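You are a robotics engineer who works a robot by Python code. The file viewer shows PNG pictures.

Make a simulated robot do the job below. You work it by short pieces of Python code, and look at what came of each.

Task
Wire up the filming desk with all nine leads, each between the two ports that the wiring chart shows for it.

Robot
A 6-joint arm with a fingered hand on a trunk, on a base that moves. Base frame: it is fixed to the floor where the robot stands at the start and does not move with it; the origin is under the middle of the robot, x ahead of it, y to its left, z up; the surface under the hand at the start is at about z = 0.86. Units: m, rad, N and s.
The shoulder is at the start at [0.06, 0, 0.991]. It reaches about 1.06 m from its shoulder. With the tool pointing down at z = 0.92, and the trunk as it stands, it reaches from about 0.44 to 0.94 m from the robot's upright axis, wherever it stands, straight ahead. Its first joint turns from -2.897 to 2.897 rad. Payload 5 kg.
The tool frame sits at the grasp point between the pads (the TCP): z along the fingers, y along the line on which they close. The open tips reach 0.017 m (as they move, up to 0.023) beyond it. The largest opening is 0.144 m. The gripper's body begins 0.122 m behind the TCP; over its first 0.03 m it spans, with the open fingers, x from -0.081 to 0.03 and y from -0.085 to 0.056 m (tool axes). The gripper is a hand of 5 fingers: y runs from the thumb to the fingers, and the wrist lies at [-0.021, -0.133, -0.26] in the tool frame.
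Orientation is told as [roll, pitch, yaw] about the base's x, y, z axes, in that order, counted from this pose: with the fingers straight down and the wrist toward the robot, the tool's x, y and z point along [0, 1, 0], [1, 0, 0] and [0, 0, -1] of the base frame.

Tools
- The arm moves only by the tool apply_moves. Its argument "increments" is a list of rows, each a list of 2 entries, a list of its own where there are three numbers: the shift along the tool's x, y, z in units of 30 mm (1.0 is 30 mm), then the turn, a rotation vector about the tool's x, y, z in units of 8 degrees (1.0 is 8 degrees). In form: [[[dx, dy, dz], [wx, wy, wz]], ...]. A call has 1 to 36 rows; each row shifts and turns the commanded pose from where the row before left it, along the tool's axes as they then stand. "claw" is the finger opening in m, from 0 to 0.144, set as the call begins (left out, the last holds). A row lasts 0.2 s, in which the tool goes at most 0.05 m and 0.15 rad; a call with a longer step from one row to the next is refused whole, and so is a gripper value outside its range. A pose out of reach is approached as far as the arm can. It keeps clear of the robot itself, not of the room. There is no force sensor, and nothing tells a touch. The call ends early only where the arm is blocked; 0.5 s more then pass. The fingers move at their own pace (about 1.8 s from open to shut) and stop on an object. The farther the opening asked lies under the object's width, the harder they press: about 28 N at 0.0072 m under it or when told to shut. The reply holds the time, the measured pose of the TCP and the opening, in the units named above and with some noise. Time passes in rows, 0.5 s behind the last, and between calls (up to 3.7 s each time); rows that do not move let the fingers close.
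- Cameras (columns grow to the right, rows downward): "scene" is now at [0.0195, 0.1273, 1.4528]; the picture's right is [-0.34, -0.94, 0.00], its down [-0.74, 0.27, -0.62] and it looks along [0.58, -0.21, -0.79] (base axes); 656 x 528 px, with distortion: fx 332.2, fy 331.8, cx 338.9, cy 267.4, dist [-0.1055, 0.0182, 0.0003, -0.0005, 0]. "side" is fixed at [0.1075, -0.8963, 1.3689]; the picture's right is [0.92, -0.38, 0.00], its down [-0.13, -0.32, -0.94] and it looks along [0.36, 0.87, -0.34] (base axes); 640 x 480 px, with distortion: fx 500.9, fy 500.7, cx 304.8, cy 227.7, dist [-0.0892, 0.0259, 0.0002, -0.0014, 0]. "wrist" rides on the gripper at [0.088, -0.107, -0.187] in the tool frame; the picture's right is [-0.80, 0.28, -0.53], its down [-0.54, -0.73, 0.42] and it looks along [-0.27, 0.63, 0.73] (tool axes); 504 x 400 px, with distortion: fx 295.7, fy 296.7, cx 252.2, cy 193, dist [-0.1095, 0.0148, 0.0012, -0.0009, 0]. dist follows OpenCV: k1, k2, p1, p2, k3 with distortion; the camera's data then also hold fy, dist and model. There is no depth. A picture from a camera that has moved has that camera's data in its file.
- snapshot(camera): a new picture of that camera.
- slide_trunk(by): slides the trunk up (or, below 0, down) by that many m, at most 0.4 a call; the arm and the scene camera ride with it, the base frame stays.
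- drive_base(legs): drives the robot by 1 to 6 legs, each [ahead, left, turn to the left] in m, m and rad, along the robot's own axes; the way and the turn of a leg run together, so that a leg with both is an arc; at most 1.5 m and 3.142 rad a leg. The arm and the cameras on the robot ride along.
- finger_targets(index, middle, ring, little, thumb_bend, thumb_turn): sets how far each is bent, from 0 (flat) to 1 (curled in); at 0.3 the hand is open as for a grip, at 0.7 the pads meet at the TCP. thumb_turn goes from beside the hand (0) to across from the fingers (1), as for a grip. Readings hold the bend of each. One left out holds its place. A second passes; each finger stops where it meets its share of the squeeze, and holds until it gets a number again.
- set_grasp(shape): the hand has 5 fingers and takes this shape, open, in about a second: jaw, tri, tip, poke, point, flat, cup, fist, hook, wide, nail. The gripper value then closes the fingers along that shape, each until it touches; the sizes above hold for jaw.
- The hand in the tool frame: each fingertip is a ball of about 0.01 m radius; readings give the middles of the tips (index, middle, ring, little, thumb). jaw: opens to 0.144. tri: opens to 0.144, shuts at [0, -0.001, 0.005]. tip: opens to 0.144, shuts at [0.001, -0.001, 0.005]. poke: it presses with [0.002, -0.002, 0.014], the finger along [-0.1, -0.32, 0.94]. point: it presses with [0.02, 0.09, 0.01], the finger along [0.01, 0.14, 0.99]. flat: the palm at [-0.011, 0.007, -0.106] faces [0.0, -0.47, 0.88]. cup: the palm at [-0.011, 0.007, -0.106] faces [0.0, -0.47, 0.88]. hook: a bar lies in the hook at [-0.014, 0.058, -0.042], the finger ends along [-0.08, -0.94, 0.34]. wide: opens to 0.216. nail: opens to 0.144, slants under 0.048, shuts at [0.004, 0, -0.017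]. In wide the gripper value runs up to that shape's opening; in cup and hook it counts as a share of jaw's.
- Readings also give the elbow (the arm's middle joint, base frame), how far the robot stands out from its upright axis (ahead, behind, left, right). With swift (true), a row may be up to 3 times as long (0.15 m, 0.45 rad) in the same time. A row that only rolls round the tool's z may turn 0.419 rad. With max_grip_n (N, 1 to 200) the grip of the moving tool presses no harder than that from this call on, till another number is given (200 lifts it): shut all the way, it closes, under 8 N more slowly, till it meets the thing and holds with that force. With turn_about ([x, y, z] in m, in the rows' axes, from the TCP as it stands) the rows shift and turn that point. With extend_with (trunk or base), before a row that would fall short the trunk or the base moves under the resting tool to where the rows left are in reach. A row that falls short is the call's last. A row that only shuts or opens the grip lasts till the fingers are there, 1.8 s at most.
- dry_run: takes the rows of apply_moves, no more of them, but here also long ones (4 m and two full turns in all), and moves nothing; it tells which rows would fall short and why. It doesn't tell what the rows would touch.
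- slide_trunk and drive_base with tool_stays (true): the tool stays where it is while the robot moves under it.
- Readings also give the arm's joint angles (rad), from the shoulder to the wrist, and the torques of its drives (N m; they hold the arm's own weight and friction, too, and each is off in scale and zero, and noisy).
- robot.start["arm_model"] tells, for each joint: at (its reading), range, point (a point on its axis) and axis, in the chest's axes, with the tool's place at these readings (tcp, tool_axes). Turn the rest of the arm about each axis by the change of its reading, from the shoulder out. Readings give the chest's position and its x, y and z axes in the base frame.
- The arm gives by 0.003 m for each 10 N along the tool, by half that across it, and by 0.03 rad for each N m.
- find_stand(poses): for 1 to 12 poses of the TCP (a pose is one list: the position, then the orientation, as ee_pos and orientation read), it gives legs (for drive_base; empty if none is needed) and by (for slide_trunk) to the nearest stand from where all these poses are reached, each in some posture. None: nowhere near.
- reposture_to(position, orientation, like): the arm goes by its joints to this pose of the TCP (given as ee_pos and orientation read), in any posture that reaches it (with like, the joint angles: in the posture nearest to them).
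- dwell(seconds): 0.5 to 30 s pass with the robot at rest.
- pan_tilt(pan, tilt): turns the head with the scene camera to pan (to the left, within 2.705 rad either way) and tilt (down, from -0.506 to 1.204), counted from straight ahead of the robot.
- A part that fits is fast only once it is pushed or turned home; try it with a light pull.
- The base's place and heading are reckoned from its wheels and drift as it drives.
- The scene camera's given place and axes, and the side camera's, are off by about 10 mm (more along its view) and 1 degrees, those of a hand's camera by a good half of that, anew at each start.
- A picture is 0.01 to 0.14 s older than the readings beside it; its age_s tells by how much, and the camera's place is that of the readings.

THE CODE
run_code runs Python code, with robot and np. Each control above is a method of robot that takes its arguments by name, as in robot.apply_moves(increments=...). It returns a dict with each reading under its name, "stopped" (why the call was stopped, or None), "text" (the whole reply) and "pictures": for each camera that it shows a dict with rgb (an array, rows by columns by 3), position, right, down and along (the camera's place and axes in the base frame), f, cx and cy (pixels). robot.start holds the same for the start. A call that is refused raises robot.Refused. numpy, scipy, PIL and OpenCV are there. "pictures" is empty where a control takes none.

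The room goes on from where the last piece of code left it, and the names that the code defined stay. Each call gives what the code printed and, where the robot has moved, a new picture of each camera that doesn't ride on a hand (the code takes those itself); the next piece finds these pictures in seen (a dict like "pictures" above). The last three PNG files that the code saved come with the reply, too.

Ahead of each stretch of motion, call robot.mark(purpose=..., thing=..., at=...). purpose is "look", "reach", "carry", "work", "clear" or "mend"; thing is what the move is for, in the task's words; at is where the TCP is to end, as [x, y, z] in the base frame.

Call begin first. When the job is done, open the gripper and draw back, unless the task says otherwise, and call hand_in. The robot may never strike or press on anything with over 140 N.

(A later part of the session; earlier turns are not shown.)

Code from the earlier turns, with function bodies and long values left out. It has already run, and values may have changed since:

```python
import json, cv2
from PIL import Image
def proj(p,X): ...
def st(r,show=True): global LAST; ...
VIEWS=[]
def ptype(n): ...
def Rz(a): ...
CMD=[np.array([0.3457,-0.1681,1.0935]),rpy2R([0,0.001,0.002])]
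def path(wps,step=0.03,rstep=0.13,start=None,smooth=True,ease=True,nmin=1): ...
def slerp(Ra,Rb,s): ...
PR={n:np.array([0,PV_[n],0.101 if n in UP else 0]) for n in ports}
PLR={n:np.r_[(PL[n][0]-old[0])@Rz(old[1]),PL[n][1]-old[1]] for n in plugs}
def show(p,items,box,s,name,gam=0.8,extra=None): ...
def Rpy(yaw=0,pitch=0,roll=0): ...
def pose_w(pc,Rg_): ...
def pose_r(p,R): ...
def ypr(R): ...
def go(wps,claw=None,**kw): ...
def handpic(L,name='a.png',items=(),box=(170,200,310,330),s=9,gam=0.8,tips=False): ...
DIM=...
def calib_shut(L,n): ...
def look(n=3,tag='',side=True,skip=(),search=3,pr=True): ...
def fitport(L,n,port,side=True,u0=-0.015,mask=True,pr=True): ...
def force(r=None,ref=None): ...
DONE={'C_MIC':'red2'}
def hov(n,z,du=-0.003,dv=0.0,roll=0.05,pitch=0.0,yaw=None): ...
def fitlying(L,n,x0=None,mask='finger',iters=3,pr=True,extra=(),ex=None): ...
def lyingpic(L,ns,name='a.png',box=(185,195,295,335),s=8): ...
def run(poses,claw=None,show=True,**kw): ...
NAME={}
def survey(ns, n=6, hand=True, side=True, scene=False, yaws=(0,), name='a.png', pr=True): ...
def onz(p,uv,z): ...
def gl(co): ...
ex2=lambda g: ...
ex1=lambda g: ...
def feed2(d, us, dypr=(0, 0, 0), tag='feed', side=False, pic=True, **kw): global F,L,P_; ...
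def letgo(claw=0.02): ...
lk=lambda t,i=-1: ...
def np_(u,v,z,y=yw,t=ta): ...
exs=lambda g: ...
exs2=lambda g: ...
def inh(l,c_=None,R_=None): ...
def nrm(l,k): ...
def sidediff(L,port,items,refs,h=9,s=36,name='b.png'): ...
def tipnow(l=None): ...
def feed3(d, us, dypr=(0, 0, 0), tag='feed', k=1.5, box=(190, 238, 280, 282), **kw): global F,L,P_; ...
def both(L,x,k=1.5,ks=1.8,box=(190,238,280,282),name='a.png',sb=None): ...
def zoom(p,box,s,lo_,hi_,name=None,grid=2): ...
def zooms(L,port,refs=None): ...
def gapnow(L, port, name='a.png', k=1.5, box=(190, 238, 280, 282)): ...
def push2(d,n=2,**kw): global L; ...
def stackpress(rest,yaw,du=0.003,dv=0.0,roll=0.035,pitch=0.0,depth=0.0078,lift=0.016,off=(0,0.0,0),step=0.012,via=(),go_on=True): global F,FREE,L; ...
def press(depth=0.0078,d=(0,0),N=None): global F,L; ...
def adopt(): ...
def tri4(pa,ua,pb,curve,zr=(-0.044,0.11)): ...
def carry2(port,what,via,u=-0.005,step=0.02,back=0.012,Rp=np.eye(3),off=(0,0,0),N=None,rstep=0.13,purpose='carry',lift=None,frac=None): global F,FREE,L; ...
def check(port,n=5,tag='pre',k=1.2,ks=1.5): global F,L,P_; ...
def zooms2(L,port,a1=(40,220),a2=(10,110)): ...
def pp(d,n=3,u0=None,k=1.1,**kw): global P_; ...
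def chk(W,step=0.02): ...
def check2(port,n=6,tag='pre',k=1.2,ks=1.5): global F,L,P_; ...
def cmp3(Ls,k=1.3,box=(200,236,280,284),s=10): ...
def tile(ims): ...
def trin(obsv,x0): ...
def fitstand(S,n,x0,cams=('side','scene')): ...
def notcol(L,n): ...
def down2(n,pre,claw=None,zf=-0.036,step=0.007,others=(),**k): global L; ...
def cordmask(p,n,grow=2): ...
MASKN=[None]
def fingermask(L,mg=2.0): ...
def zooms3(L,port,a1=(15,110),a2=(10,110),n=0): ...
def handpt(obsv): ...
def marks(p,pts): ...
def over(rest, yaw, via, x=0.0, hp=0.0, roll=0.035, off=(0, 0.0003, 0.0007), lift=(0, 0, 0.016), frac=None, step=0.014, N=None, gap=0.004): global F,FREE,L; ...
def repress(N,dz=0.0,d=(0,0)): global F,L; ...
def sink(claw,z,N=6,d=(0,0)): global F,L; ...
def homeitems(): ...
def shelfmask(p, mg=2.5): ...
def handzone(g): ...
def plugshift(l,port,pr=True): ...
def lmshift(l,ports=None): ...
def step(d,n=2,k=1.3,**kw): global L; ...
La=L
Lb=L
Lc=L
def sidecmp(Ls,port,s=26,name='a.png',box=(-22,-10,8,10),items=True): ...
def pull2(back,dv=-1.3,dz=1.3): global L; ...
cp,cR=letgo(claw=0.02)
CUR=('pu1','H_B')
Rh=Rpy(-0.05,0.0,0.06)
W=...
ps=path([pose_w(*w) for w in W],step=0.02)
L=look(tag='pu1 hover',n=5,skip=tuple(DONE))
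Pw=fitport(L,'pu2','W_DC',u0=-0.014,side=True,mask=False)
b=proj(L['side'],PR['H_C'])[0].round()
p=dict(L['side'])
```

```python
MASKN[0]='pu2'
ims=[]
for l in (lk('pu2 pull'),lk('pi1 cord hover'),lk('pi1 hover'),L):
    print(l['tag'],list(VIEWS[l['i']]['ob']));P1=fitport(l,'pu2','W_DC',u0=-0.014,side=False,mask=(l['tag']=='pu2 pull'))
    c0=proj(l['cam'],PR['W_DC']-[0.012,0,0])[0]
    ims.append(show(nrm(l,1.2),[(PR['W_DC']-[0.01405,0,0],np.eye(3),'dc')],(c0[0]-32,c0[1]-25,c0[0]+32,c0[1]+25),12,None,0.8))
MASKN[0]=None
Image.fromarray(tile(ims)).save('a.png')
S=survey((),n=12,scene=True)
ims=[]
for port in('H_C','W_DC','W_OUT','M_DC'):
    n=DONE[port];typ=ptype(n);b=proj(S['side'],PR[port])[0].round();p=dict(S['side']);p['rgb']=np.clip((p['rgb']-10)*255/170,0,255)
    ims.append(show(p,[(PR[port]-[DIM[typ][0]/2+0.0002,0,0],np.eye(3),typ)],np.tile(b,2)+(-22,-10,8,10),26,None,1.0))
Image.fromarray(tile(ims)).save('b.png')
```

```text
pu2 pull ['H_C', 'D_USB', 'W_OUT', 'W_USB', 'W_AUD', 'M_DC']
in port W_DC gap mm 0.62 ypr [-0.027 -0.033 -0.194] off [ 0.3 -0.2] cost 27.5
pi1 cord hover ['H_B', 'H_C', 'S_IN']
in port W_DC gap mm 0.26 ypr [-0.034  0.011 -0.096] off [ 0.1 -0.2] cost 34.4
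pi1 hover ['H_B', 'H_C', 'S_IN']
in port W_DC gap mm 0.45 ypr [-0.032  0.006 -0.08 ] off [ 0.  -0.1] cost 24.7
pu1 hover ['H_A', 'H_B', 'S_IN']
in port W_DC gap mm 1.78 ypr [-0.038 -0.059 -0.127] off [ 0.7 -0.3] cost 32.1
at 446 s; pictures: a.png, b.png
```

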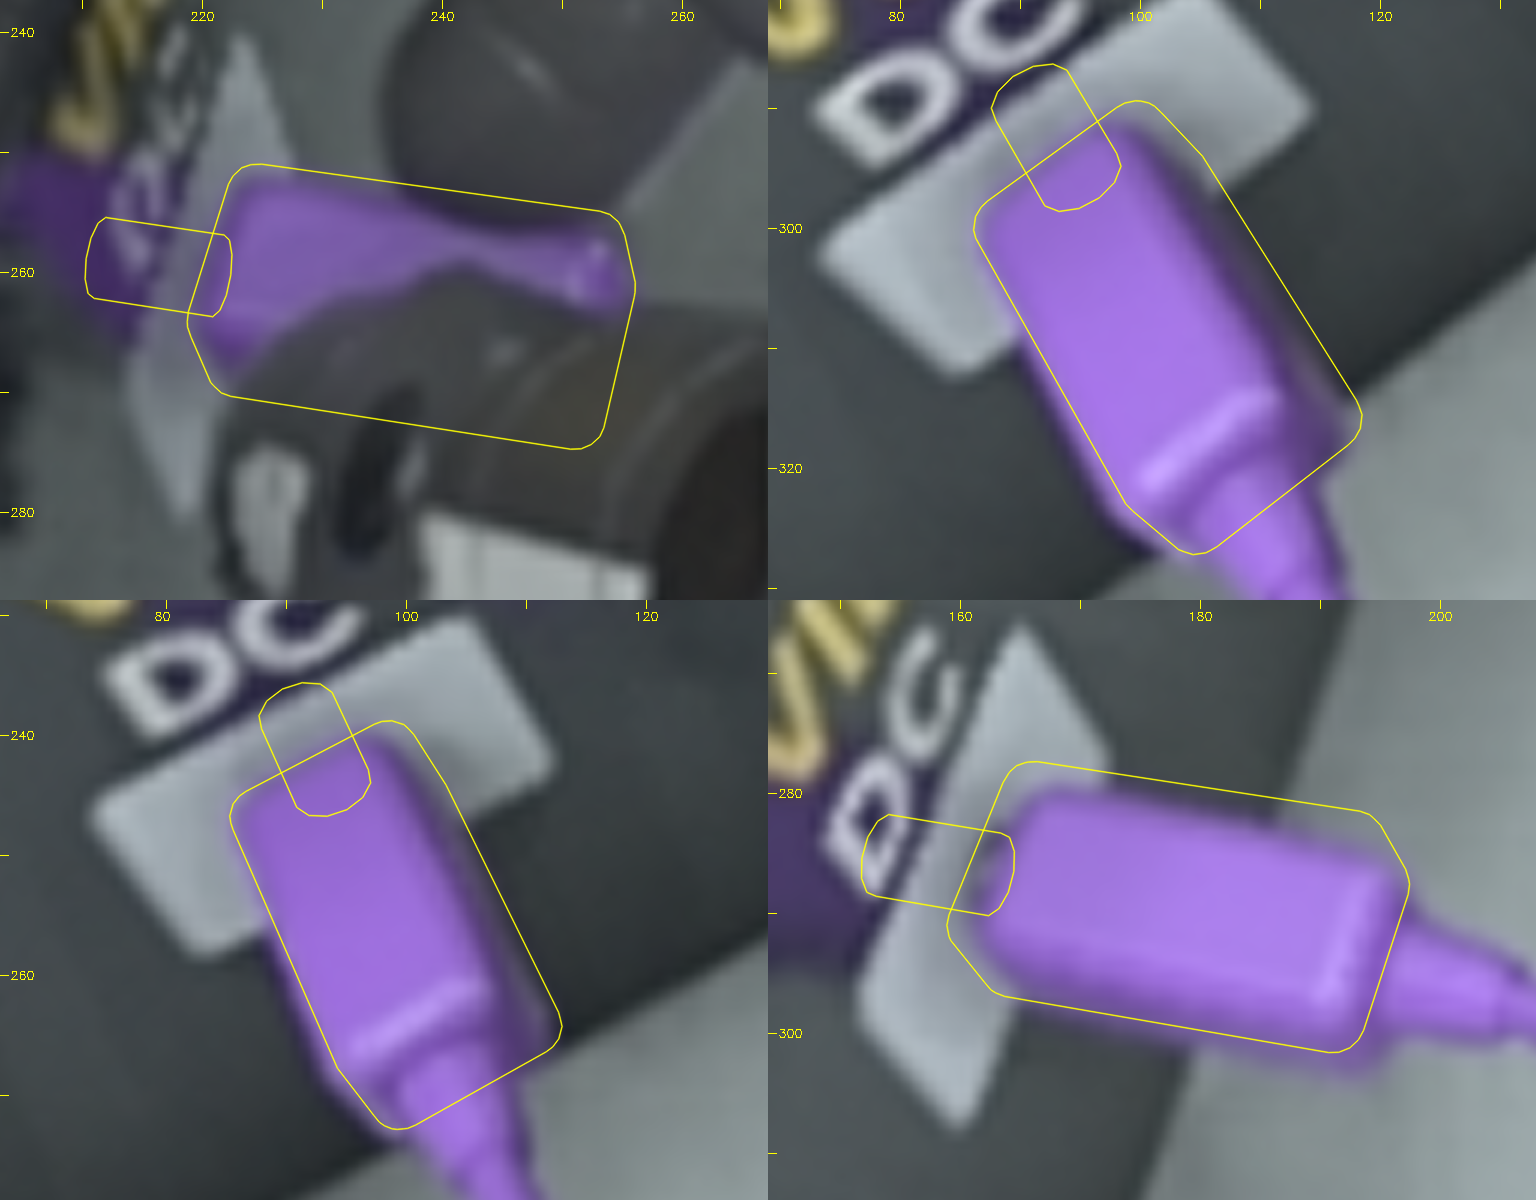

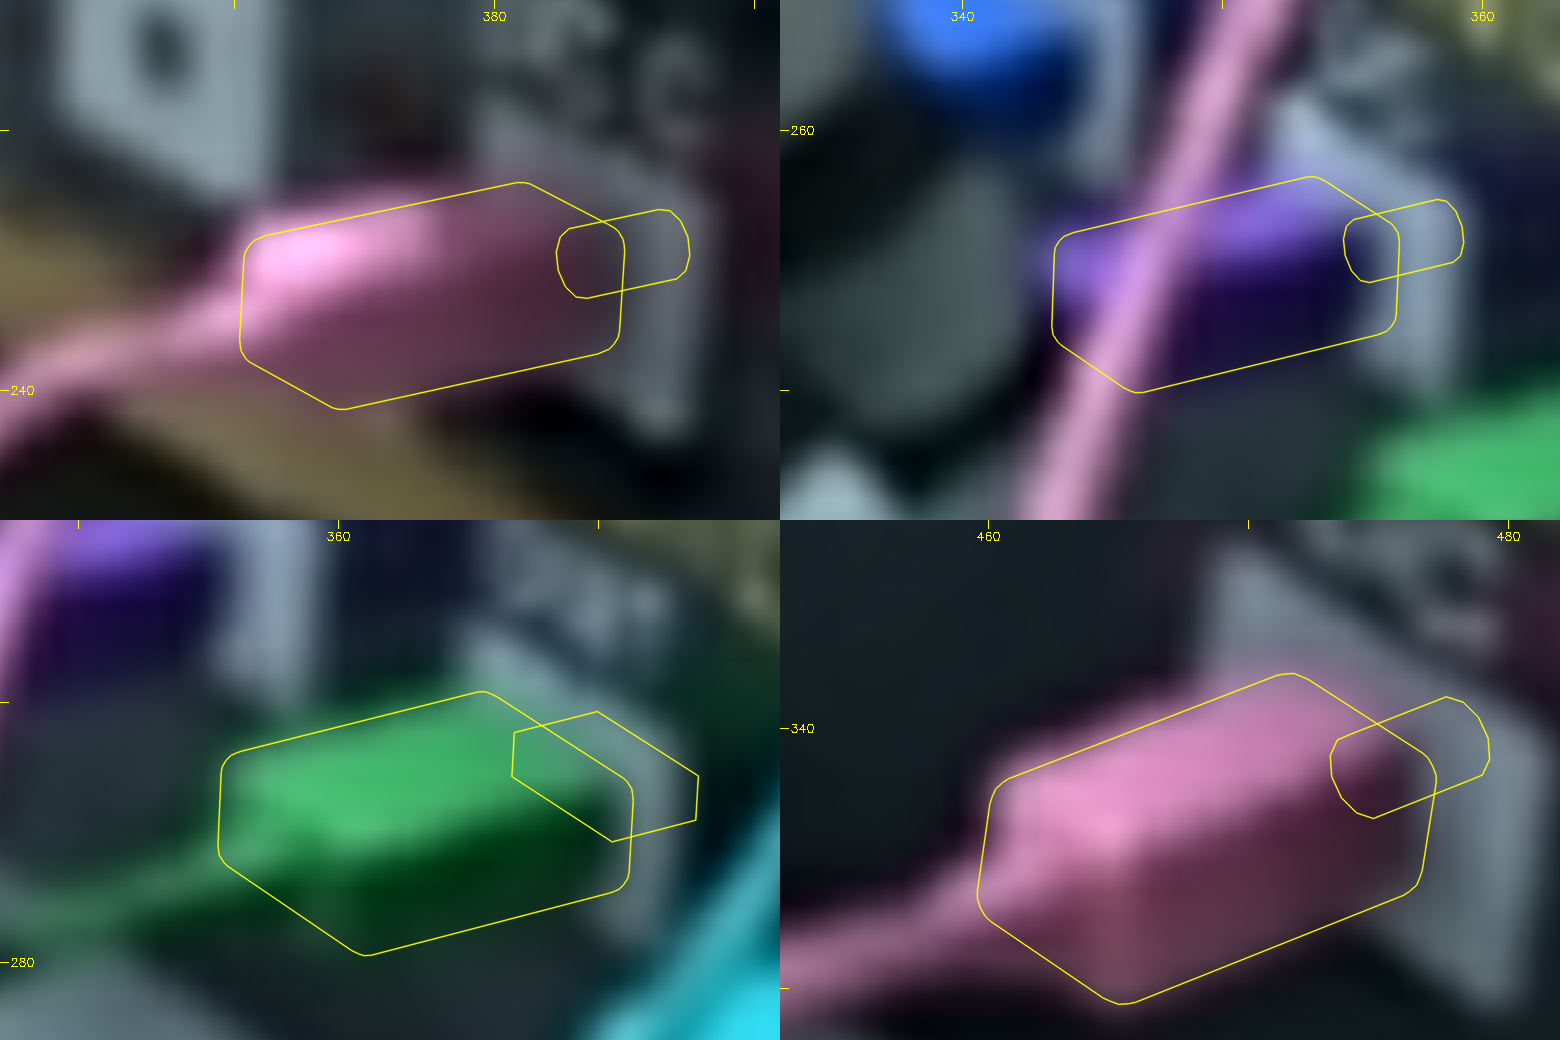

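```python
PLR['pu1']=np.array([-0.0508,0.0322,-0.0378,-0.43]);kw=dict(du=-0.005,roll=0.07,pitch=0.0,yaw=-0.38)
W=[(np.array([-0.064,0.044,0.010]),Rpy(-0.15,0,0.06)),(np.array([-0.062,0.044,-0.014]),Rpy(-0.25,0,0.06)),hov('pu1',-0.024,dv=0.002,**kw),hov('pu1',-0.0355,dv=0.0007,**kw)]
print(chk(W,0.012))
go(W,step=0.012,rstep=0.1,claw=0.029,max_grip_n=20,show=False)
L=look(tag='pu1 open',n=4,skip=tuple(DONE));print(force(),(L['tips']*1000).round(1).tolist())
lyingpic(L,('pu1',),name='b.png');
```

```text
(8, np.float64(19.0))
look pu1 open 2 ports; pinch [-55.7  35.1 -33.7] ypr [-0.371 -0.004  0.071] | vs cmd [-0.5  0.4  1.8] [ 0.009 -0.004 -0.   ] tipdist 50.1
[-1.2 -0.7 -3.5] [[-64.9, 12.0, -33.6], [-44.3, 57.6, -32.0]]
at 448 s; pictures: scene, side, b.png
```

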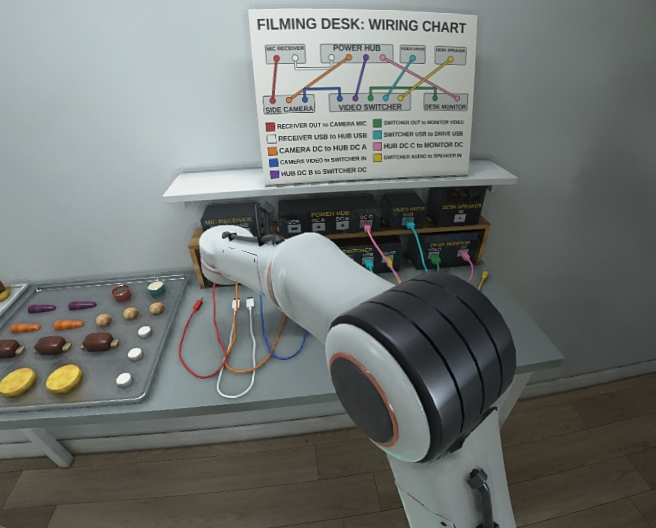

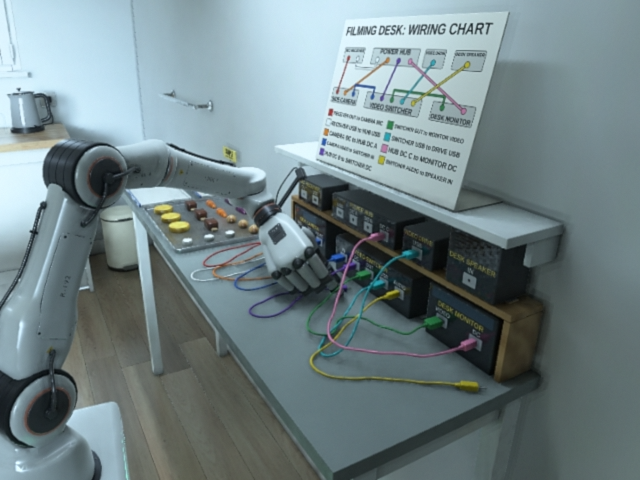

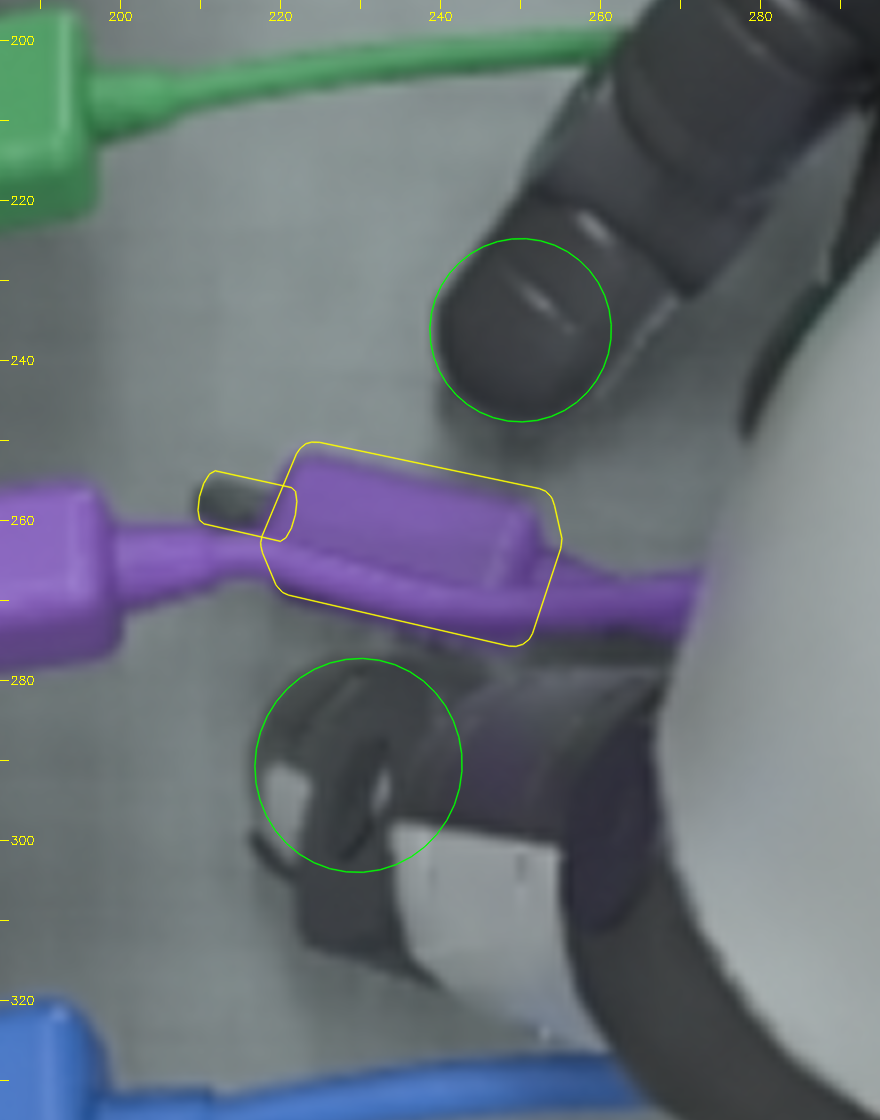

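```python
import inspect
S=survey((),scene=True);L=S
print((L['pc']*1000).round(1),ypr(L['R']).round(3),(L['tips']*1000).round(1))
Image.fromarray(np.clip(cv2.resize(L['cam']['rgb'],None,fx=3,fy=3,interpolation=cv2.INTER_CUBIC),0,255).astype(np.uint8)).save('a.png')
b=proj(S['side'],np.array([-0.05,0.03,0.0]))[0];print(b)
zoom(S['side'],(b[0]-110,b[1]-90,b[0]+70,b[1]+60),8,0,220,'b.png',grid=20)
b=proj(S['scene'],np.array([-0.05,0.03,0.0]))[0];print(b)
zoom(S['scene'],(b[0]-140,b[1]-90,b[0]+140,b[1]+120),5,0,255,'c.png',grid=20)
```

```text
[-56.2  35.5 -33.2] [-0.372 -0.005  0.07 ] [[-65.5  12.4 -33. ]
 [-44.8  58.  -31.5]]
[341.2738 272.7646]
[337.8561 274.7427]
at 448 s; pictures: a.png, b.png, c.png
```

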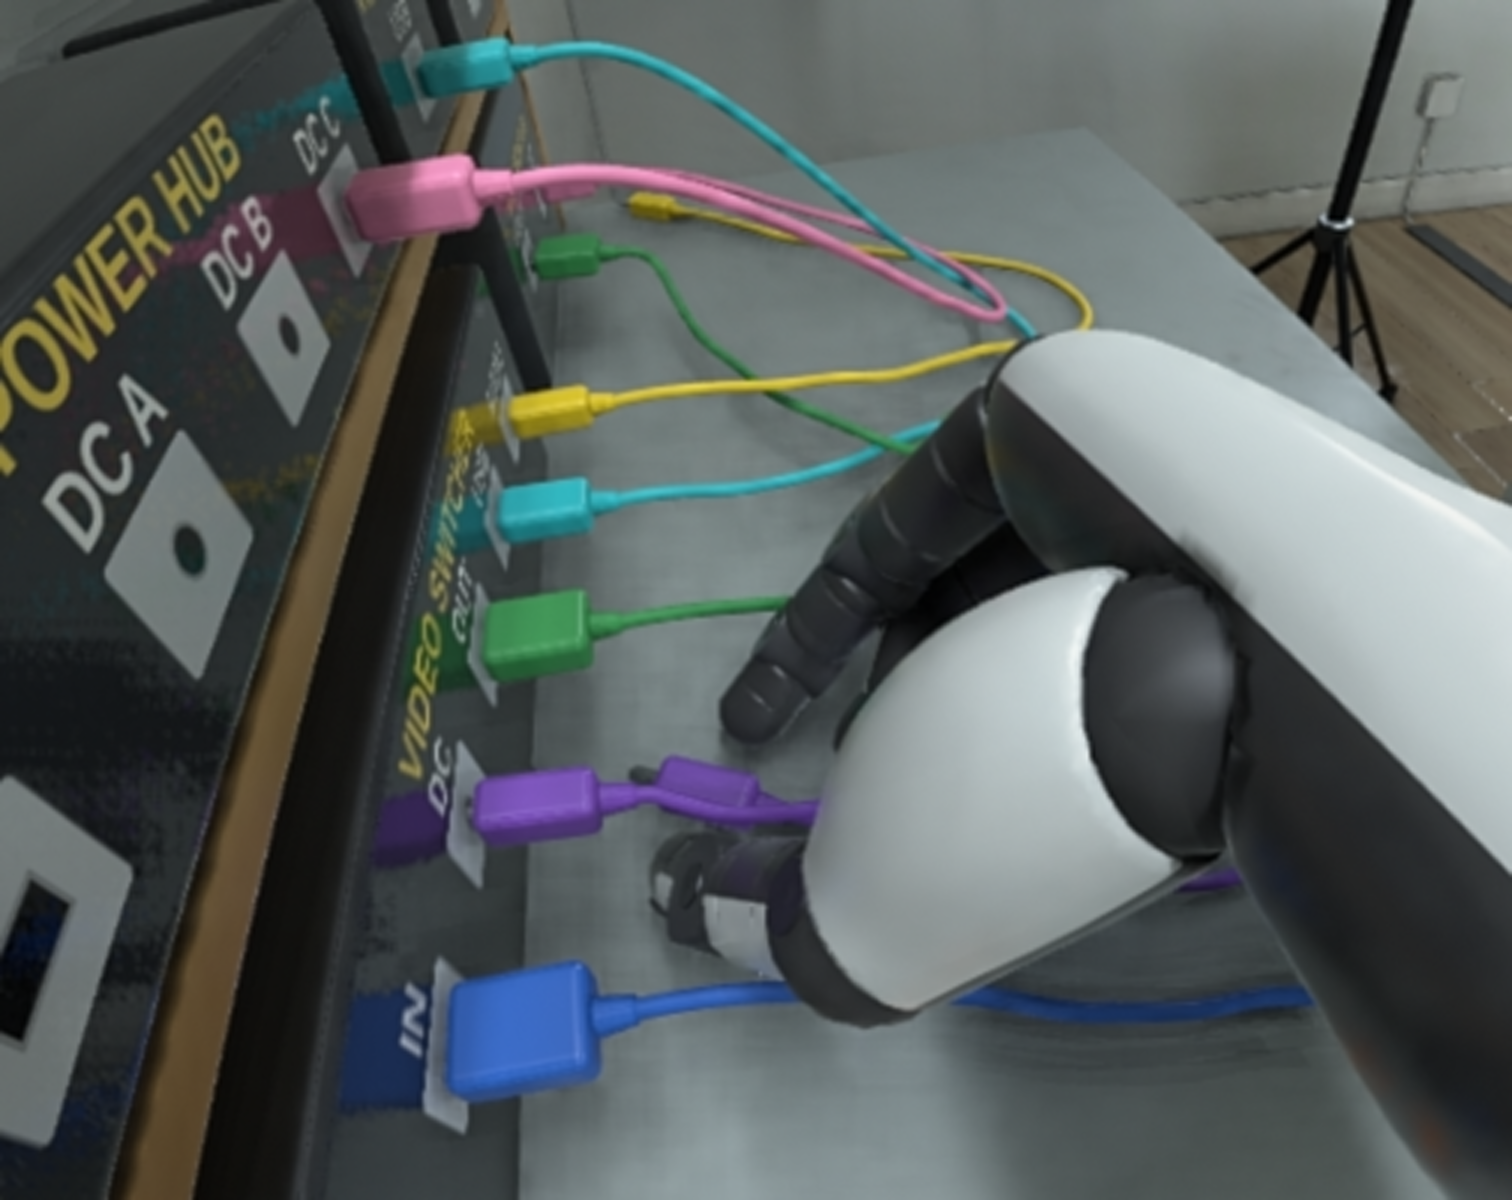

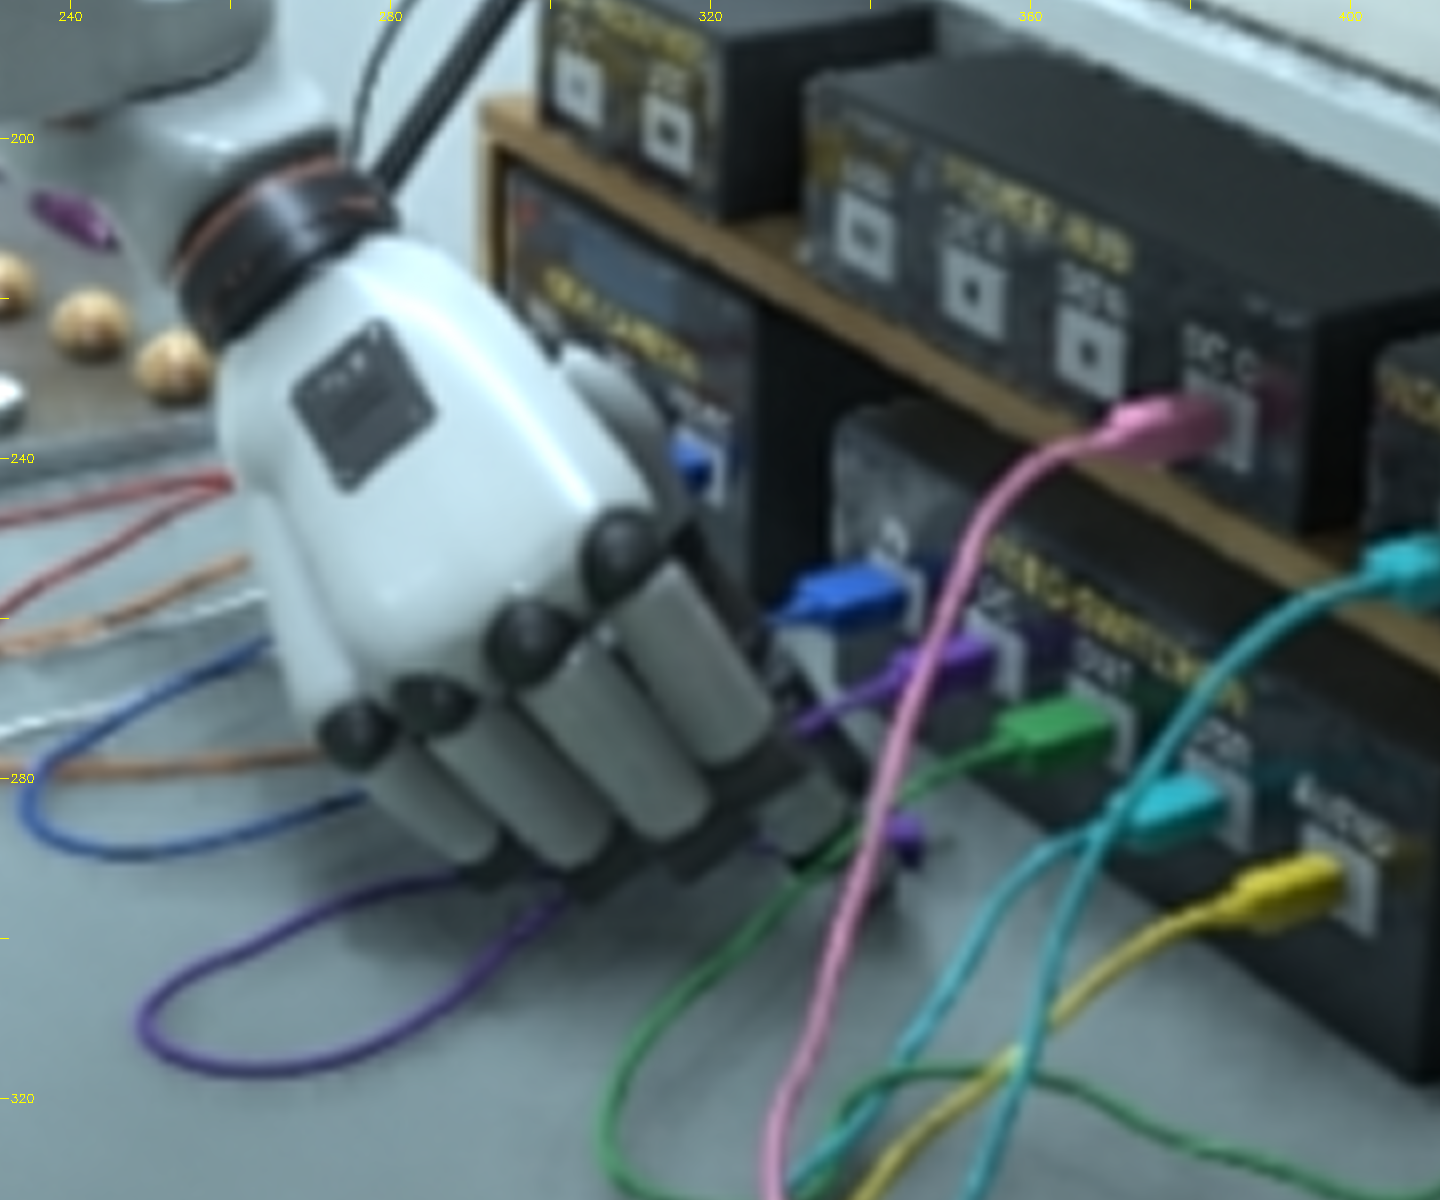

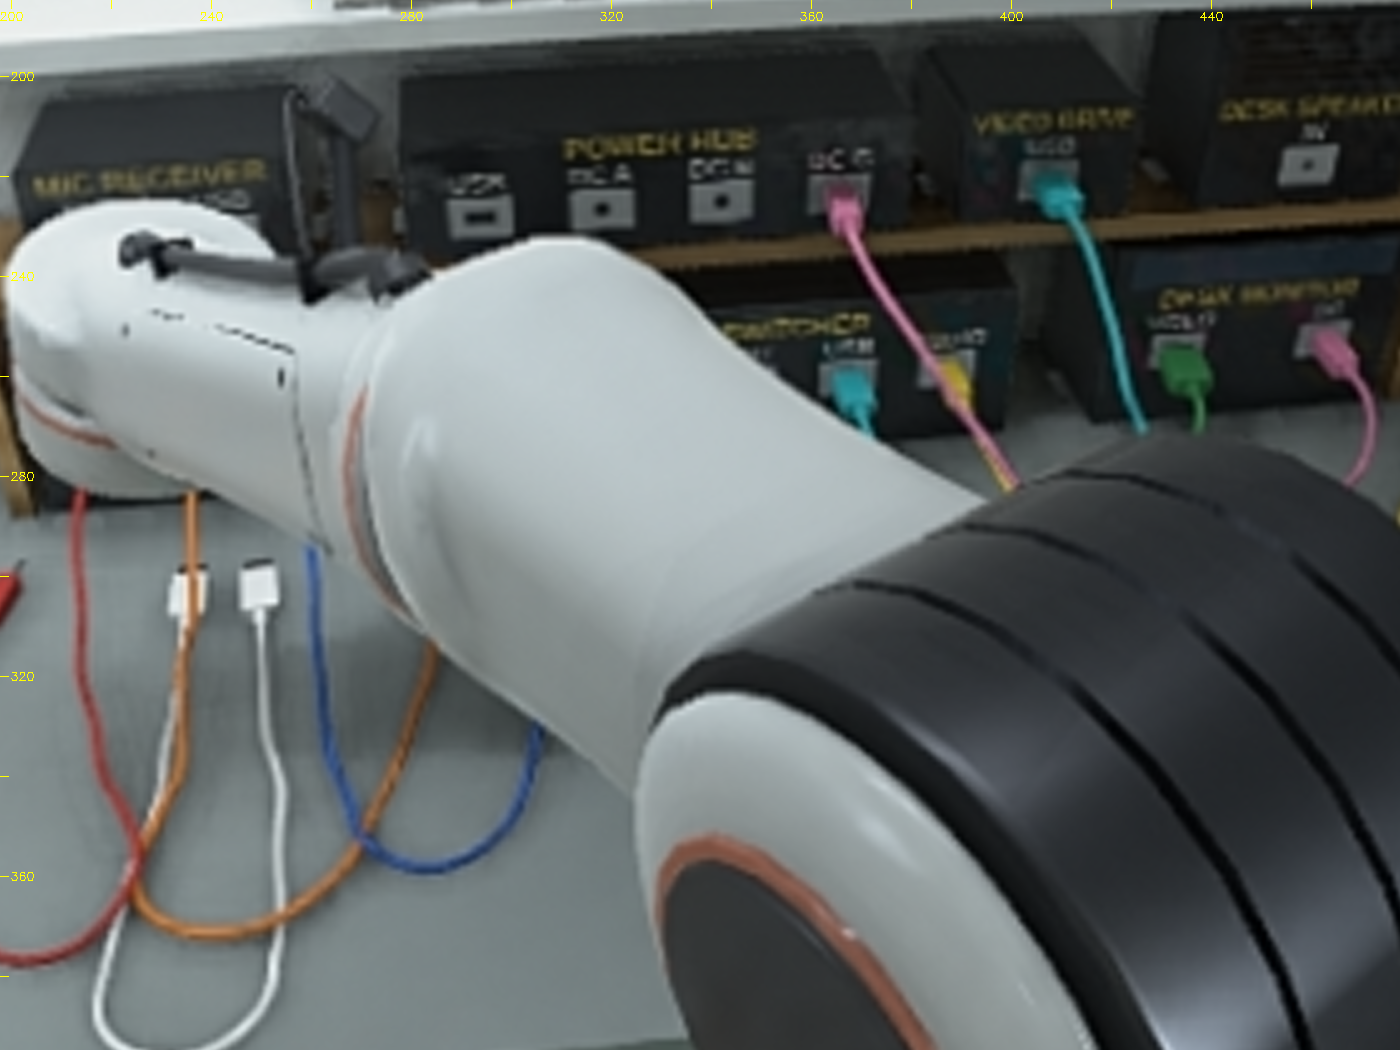

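```python
for px in [(302,296),(295,304),(285,312),(270,316),(255,316),(249,311),(255,304),(270,297),(280,293),(290,292)]:
    print(px,[(onz(S['side'],px,z)*1000).round(0).tolist() for z in(-0.042,-0.03)])
print('green')
for px in [(355,277),(345,281),(332,291),(320,301),(310,311),(307,322)]:
    print(px,[(onz(S['side'],px,z)*1000).round(0).tolist() for z in(-0.042,-0.02,-0.005)])
PLR['pu1']=fitlying(L,'pu1');print(PLR['pu1'])
lyingpic(L,('pu1',))
```

```text
(302, 296) [[-135.0, 48.0, -42.0], [-146.0, 28.0, -30.0]]
(295, 304) [[-165.0, 24.0, -42.0], [-175.0, 5.0, -30.0]]
(285, 312) [[-197.0, 5.0, -42.0], [-206.0, -14.0, -30.0]]
(270, 316) [[-230.0, 5.0, -42.0], [-238.0, -14.0, -30.0]]
(255, 316) [[-256.0, 19.0, -42.0], [-264.0, 0.0, -30.0]]
(249, 311) [[-258.0, 43.0, -42.0], [-266.0, 23.0, -30.0]]
(255, 304) [[-236.0, 63.0, -42.0], [-245.0, 43.0, -30.0]]
(270, 297) [[-197.0, 76.0, -42.0], [-206.0, 55.0, -30.0]]
(280, 293) [[-170.0, 82.0, -42.0], [-180.0, 61.0, -30.0]]
(290, 292) [[-149.0, 76.0, -42.0], [-160.0, 55.0, -30.0]]
green
(355, 277) [[14.0, 70.0, -42.0], [-12.0, 33.0, -20.0], [-30.0, 7.0, -5.0]]
(345, 281) [[-17.0, 63.0, -42.0], [-42.0, 27.0, -20.0], [-59.0, 2.0, -5.0]]
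(332, 291) [[-68.0, 37.0, -42.0], [-91.0, 1.0, -20.0], [-106.0, -23.0, -5.0]]
(320, 301) [[-113.0, 11.0, -42.0], [-134.0, -24.0, -20.0], [-148.0, -47.0, -5.0]]
(310, 311) [[-152.0, -15.0, -42.0], [-171.0, -49.0, -20.0], [-184.0, -71.0, -5.0]]
(307, 322) [[-177.0, -49.0, -42.0], [-195.0, -81.0, -20.0], [-207.0, -103.0, -5.0]]
lying pu1 [-50.   33.3 -37.8] -0.452 moved [ 0.78  1.08 -0.02] cost/n 4.1
[-0.05    0.0333 -0.0378 -0.4521]
at 448 s; pictures: a.png
```

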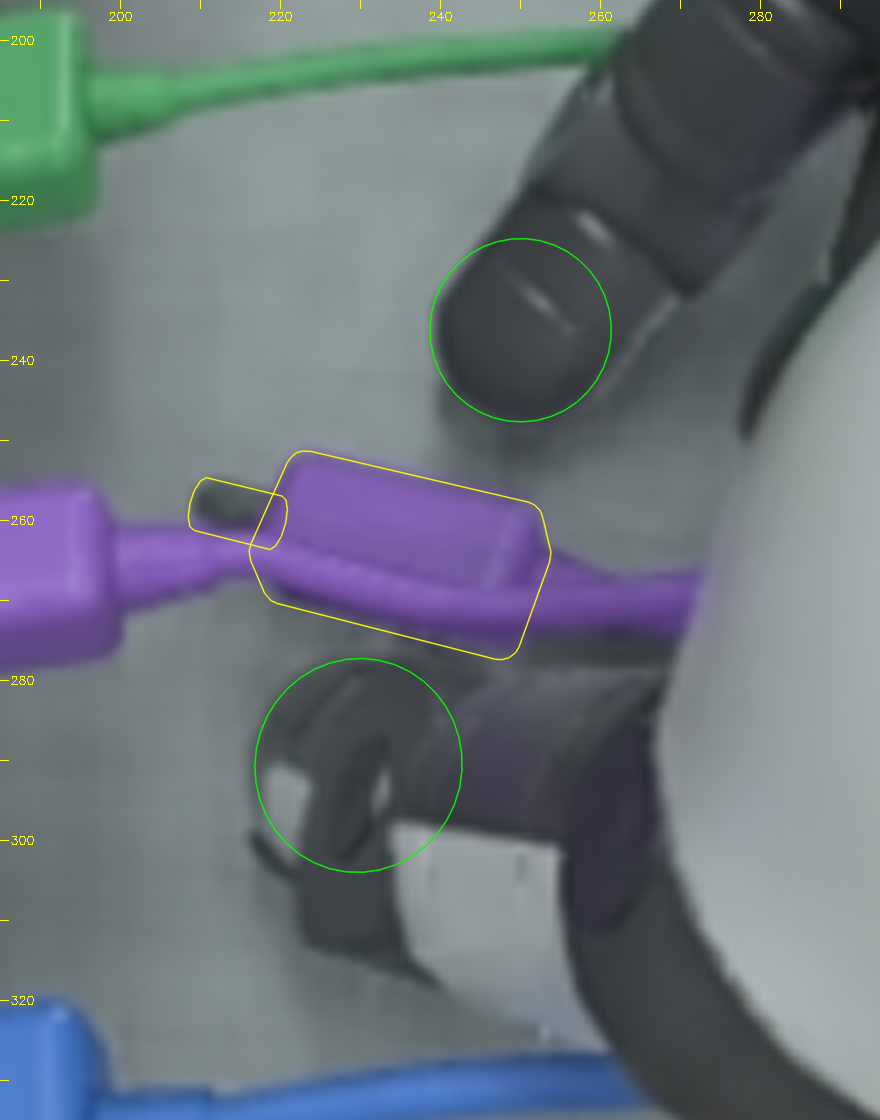

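```python
cp,cR=pose_r(*CMD)
pe=np.array([-0.090,0.070,-0.0325]);Re=Rpy(-0.06,0,0.07)
robot.mark(purpose='carry',thing='purple plug (slide it out from under its own cord)',at=pose_w(pe,Re)[0].tolist())
run([pose_w(cp+[0,0,0.0005],cR)],claw=0.0,max_grip_n=6,show=False)
L=look(tag='pu1 shut',n=3,skip=tuple(DONE));print(force(),(L['tips']*1000).round(1).tolist(),LAST['gripper_width'])
F=calib_shut(L,'pu1');handpic(L,'a.png',items=[(F['c'],F['R'],'dc')],box=(185,215,285,305),s=10,gam=0.7,tips=True)
print(chk([(np.array([-0.072,0.047,-0.0325]),Rpy(-0.25,0,0.07)),(pe,Re)]))
```

```text
look pu1 shut 2 ports; pinch [-55.3  34.6 -33.8] ypr [-0.371 -0.004  0.071] | vs cmd [-0.2 -0.2  1.2] [ 0.009 -0.004 -0.001] tipdist 36.1
[-2.9  0.2 -2.4] [[-62.3, 16.7, -33.6], [-48.6, 50.1, -32.1]] 0.014
fit c [-49.9  31.2 -37.8] ypr [-0.269  0.    -0.01 ] TIP [-28.6  25.4 -37.8] d [ 0.  -2.3  0. ] [ 0.183  0.    -0.01 ] [-0.7 -0.6 -0. ] cost 145.8 sd [0.38 0.25 0.05 0.01 0.   0.03]
in hand [ 6.3 -1.4 -3.9] [ 0.102  0.011 -0.08 ]
(4, np.float64(37.5))
at 449 s; pictures: scene, side, a.png
```

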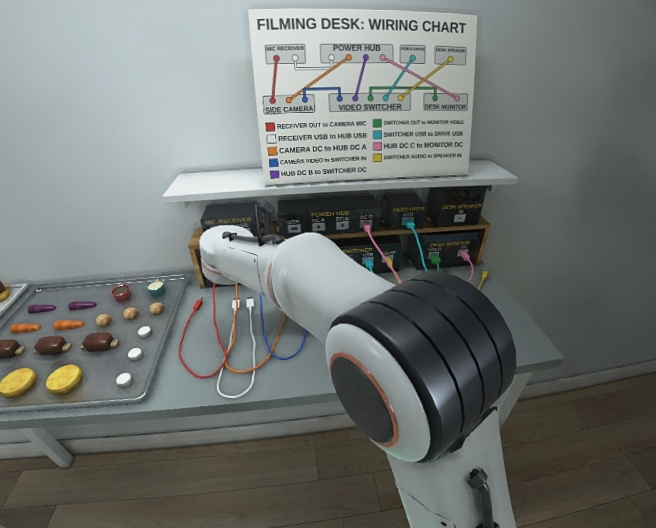

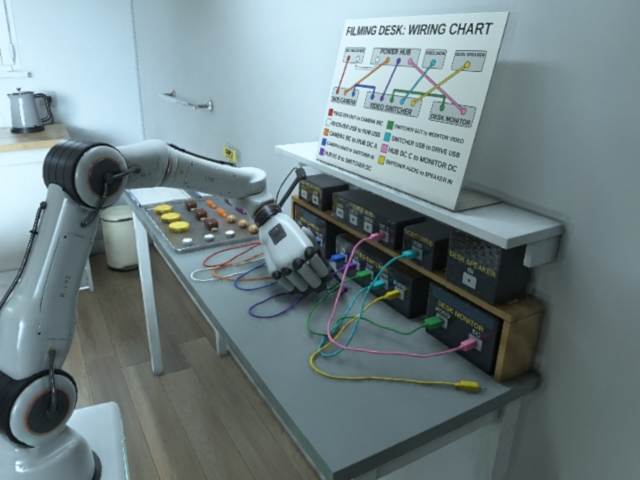

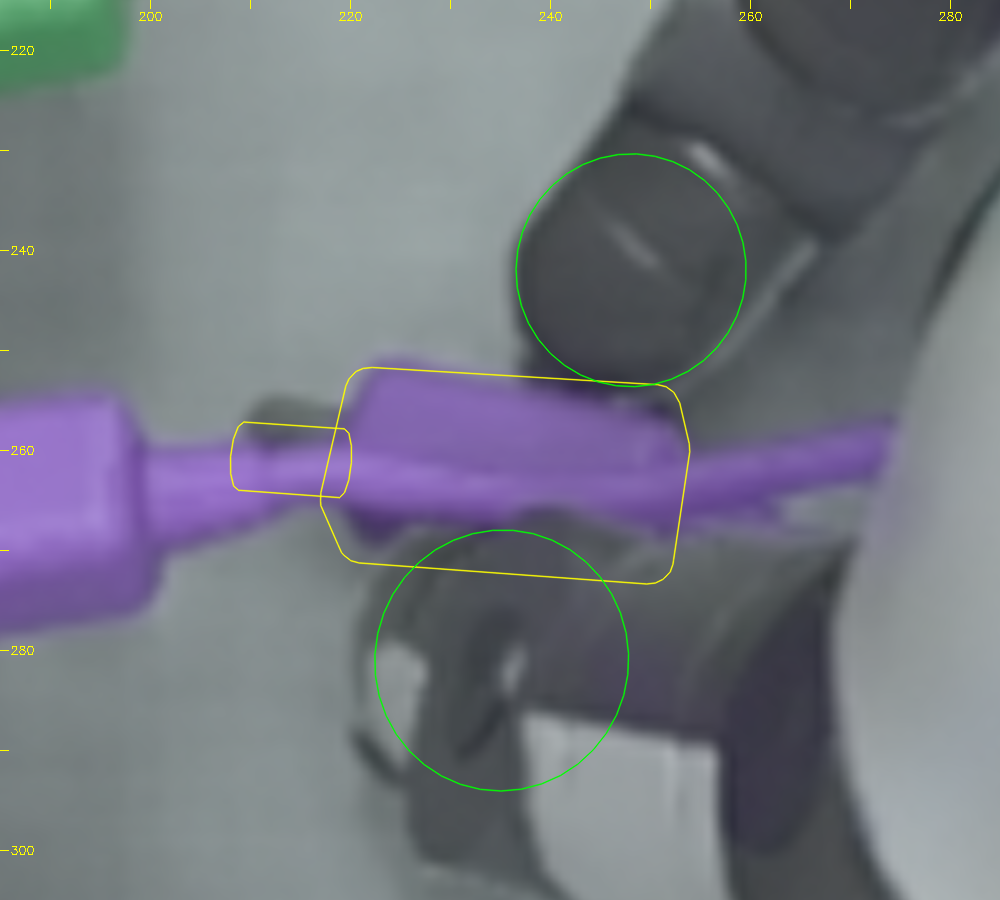

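```python
ps=path([pose_w(np.array([-0.068,0.048,-0.0328]),Rpy(-0.28,0,0.07)),pose_w(pe,Re)],step=0.009,rstep=0.08);print(len(ps))
run(ps,show=False)
L=look(tag='pu1 dragged',n=4,skip=tuple(DONE));print(force(),(L['tips']*1000).round(1).tolist(),LAST['gripper_width'])
handpic(L,'a.png',items=[inh(L)],box=(120,170,320,370),s=6,gam=0.7,tips=True)
b=proj(L['side'],np.array([-0.05,0.03,0.0]))[0]
zoom(L['side'],(b[0]-120,b[1]-70,b[0]+50,b[1]+60),8,0,220,'b.png',grid=20)
```

```text
7
look pu1 dragged 2 ports; pinch [-90.6  69.8 -32.2] ypr [-0.056 -0.     0.071] | vs cmd [-0.6 -0.2  0.3] [ 0.004 -0.     0.001] tipdist 30.2
[-2.4  1.1 -0.3] [[-90.1, 54.8, -33.3], [-88.7, 84.9, -32.1]] 0.0026
at 451 s; pictures: scene, side, a.png, b.png
```

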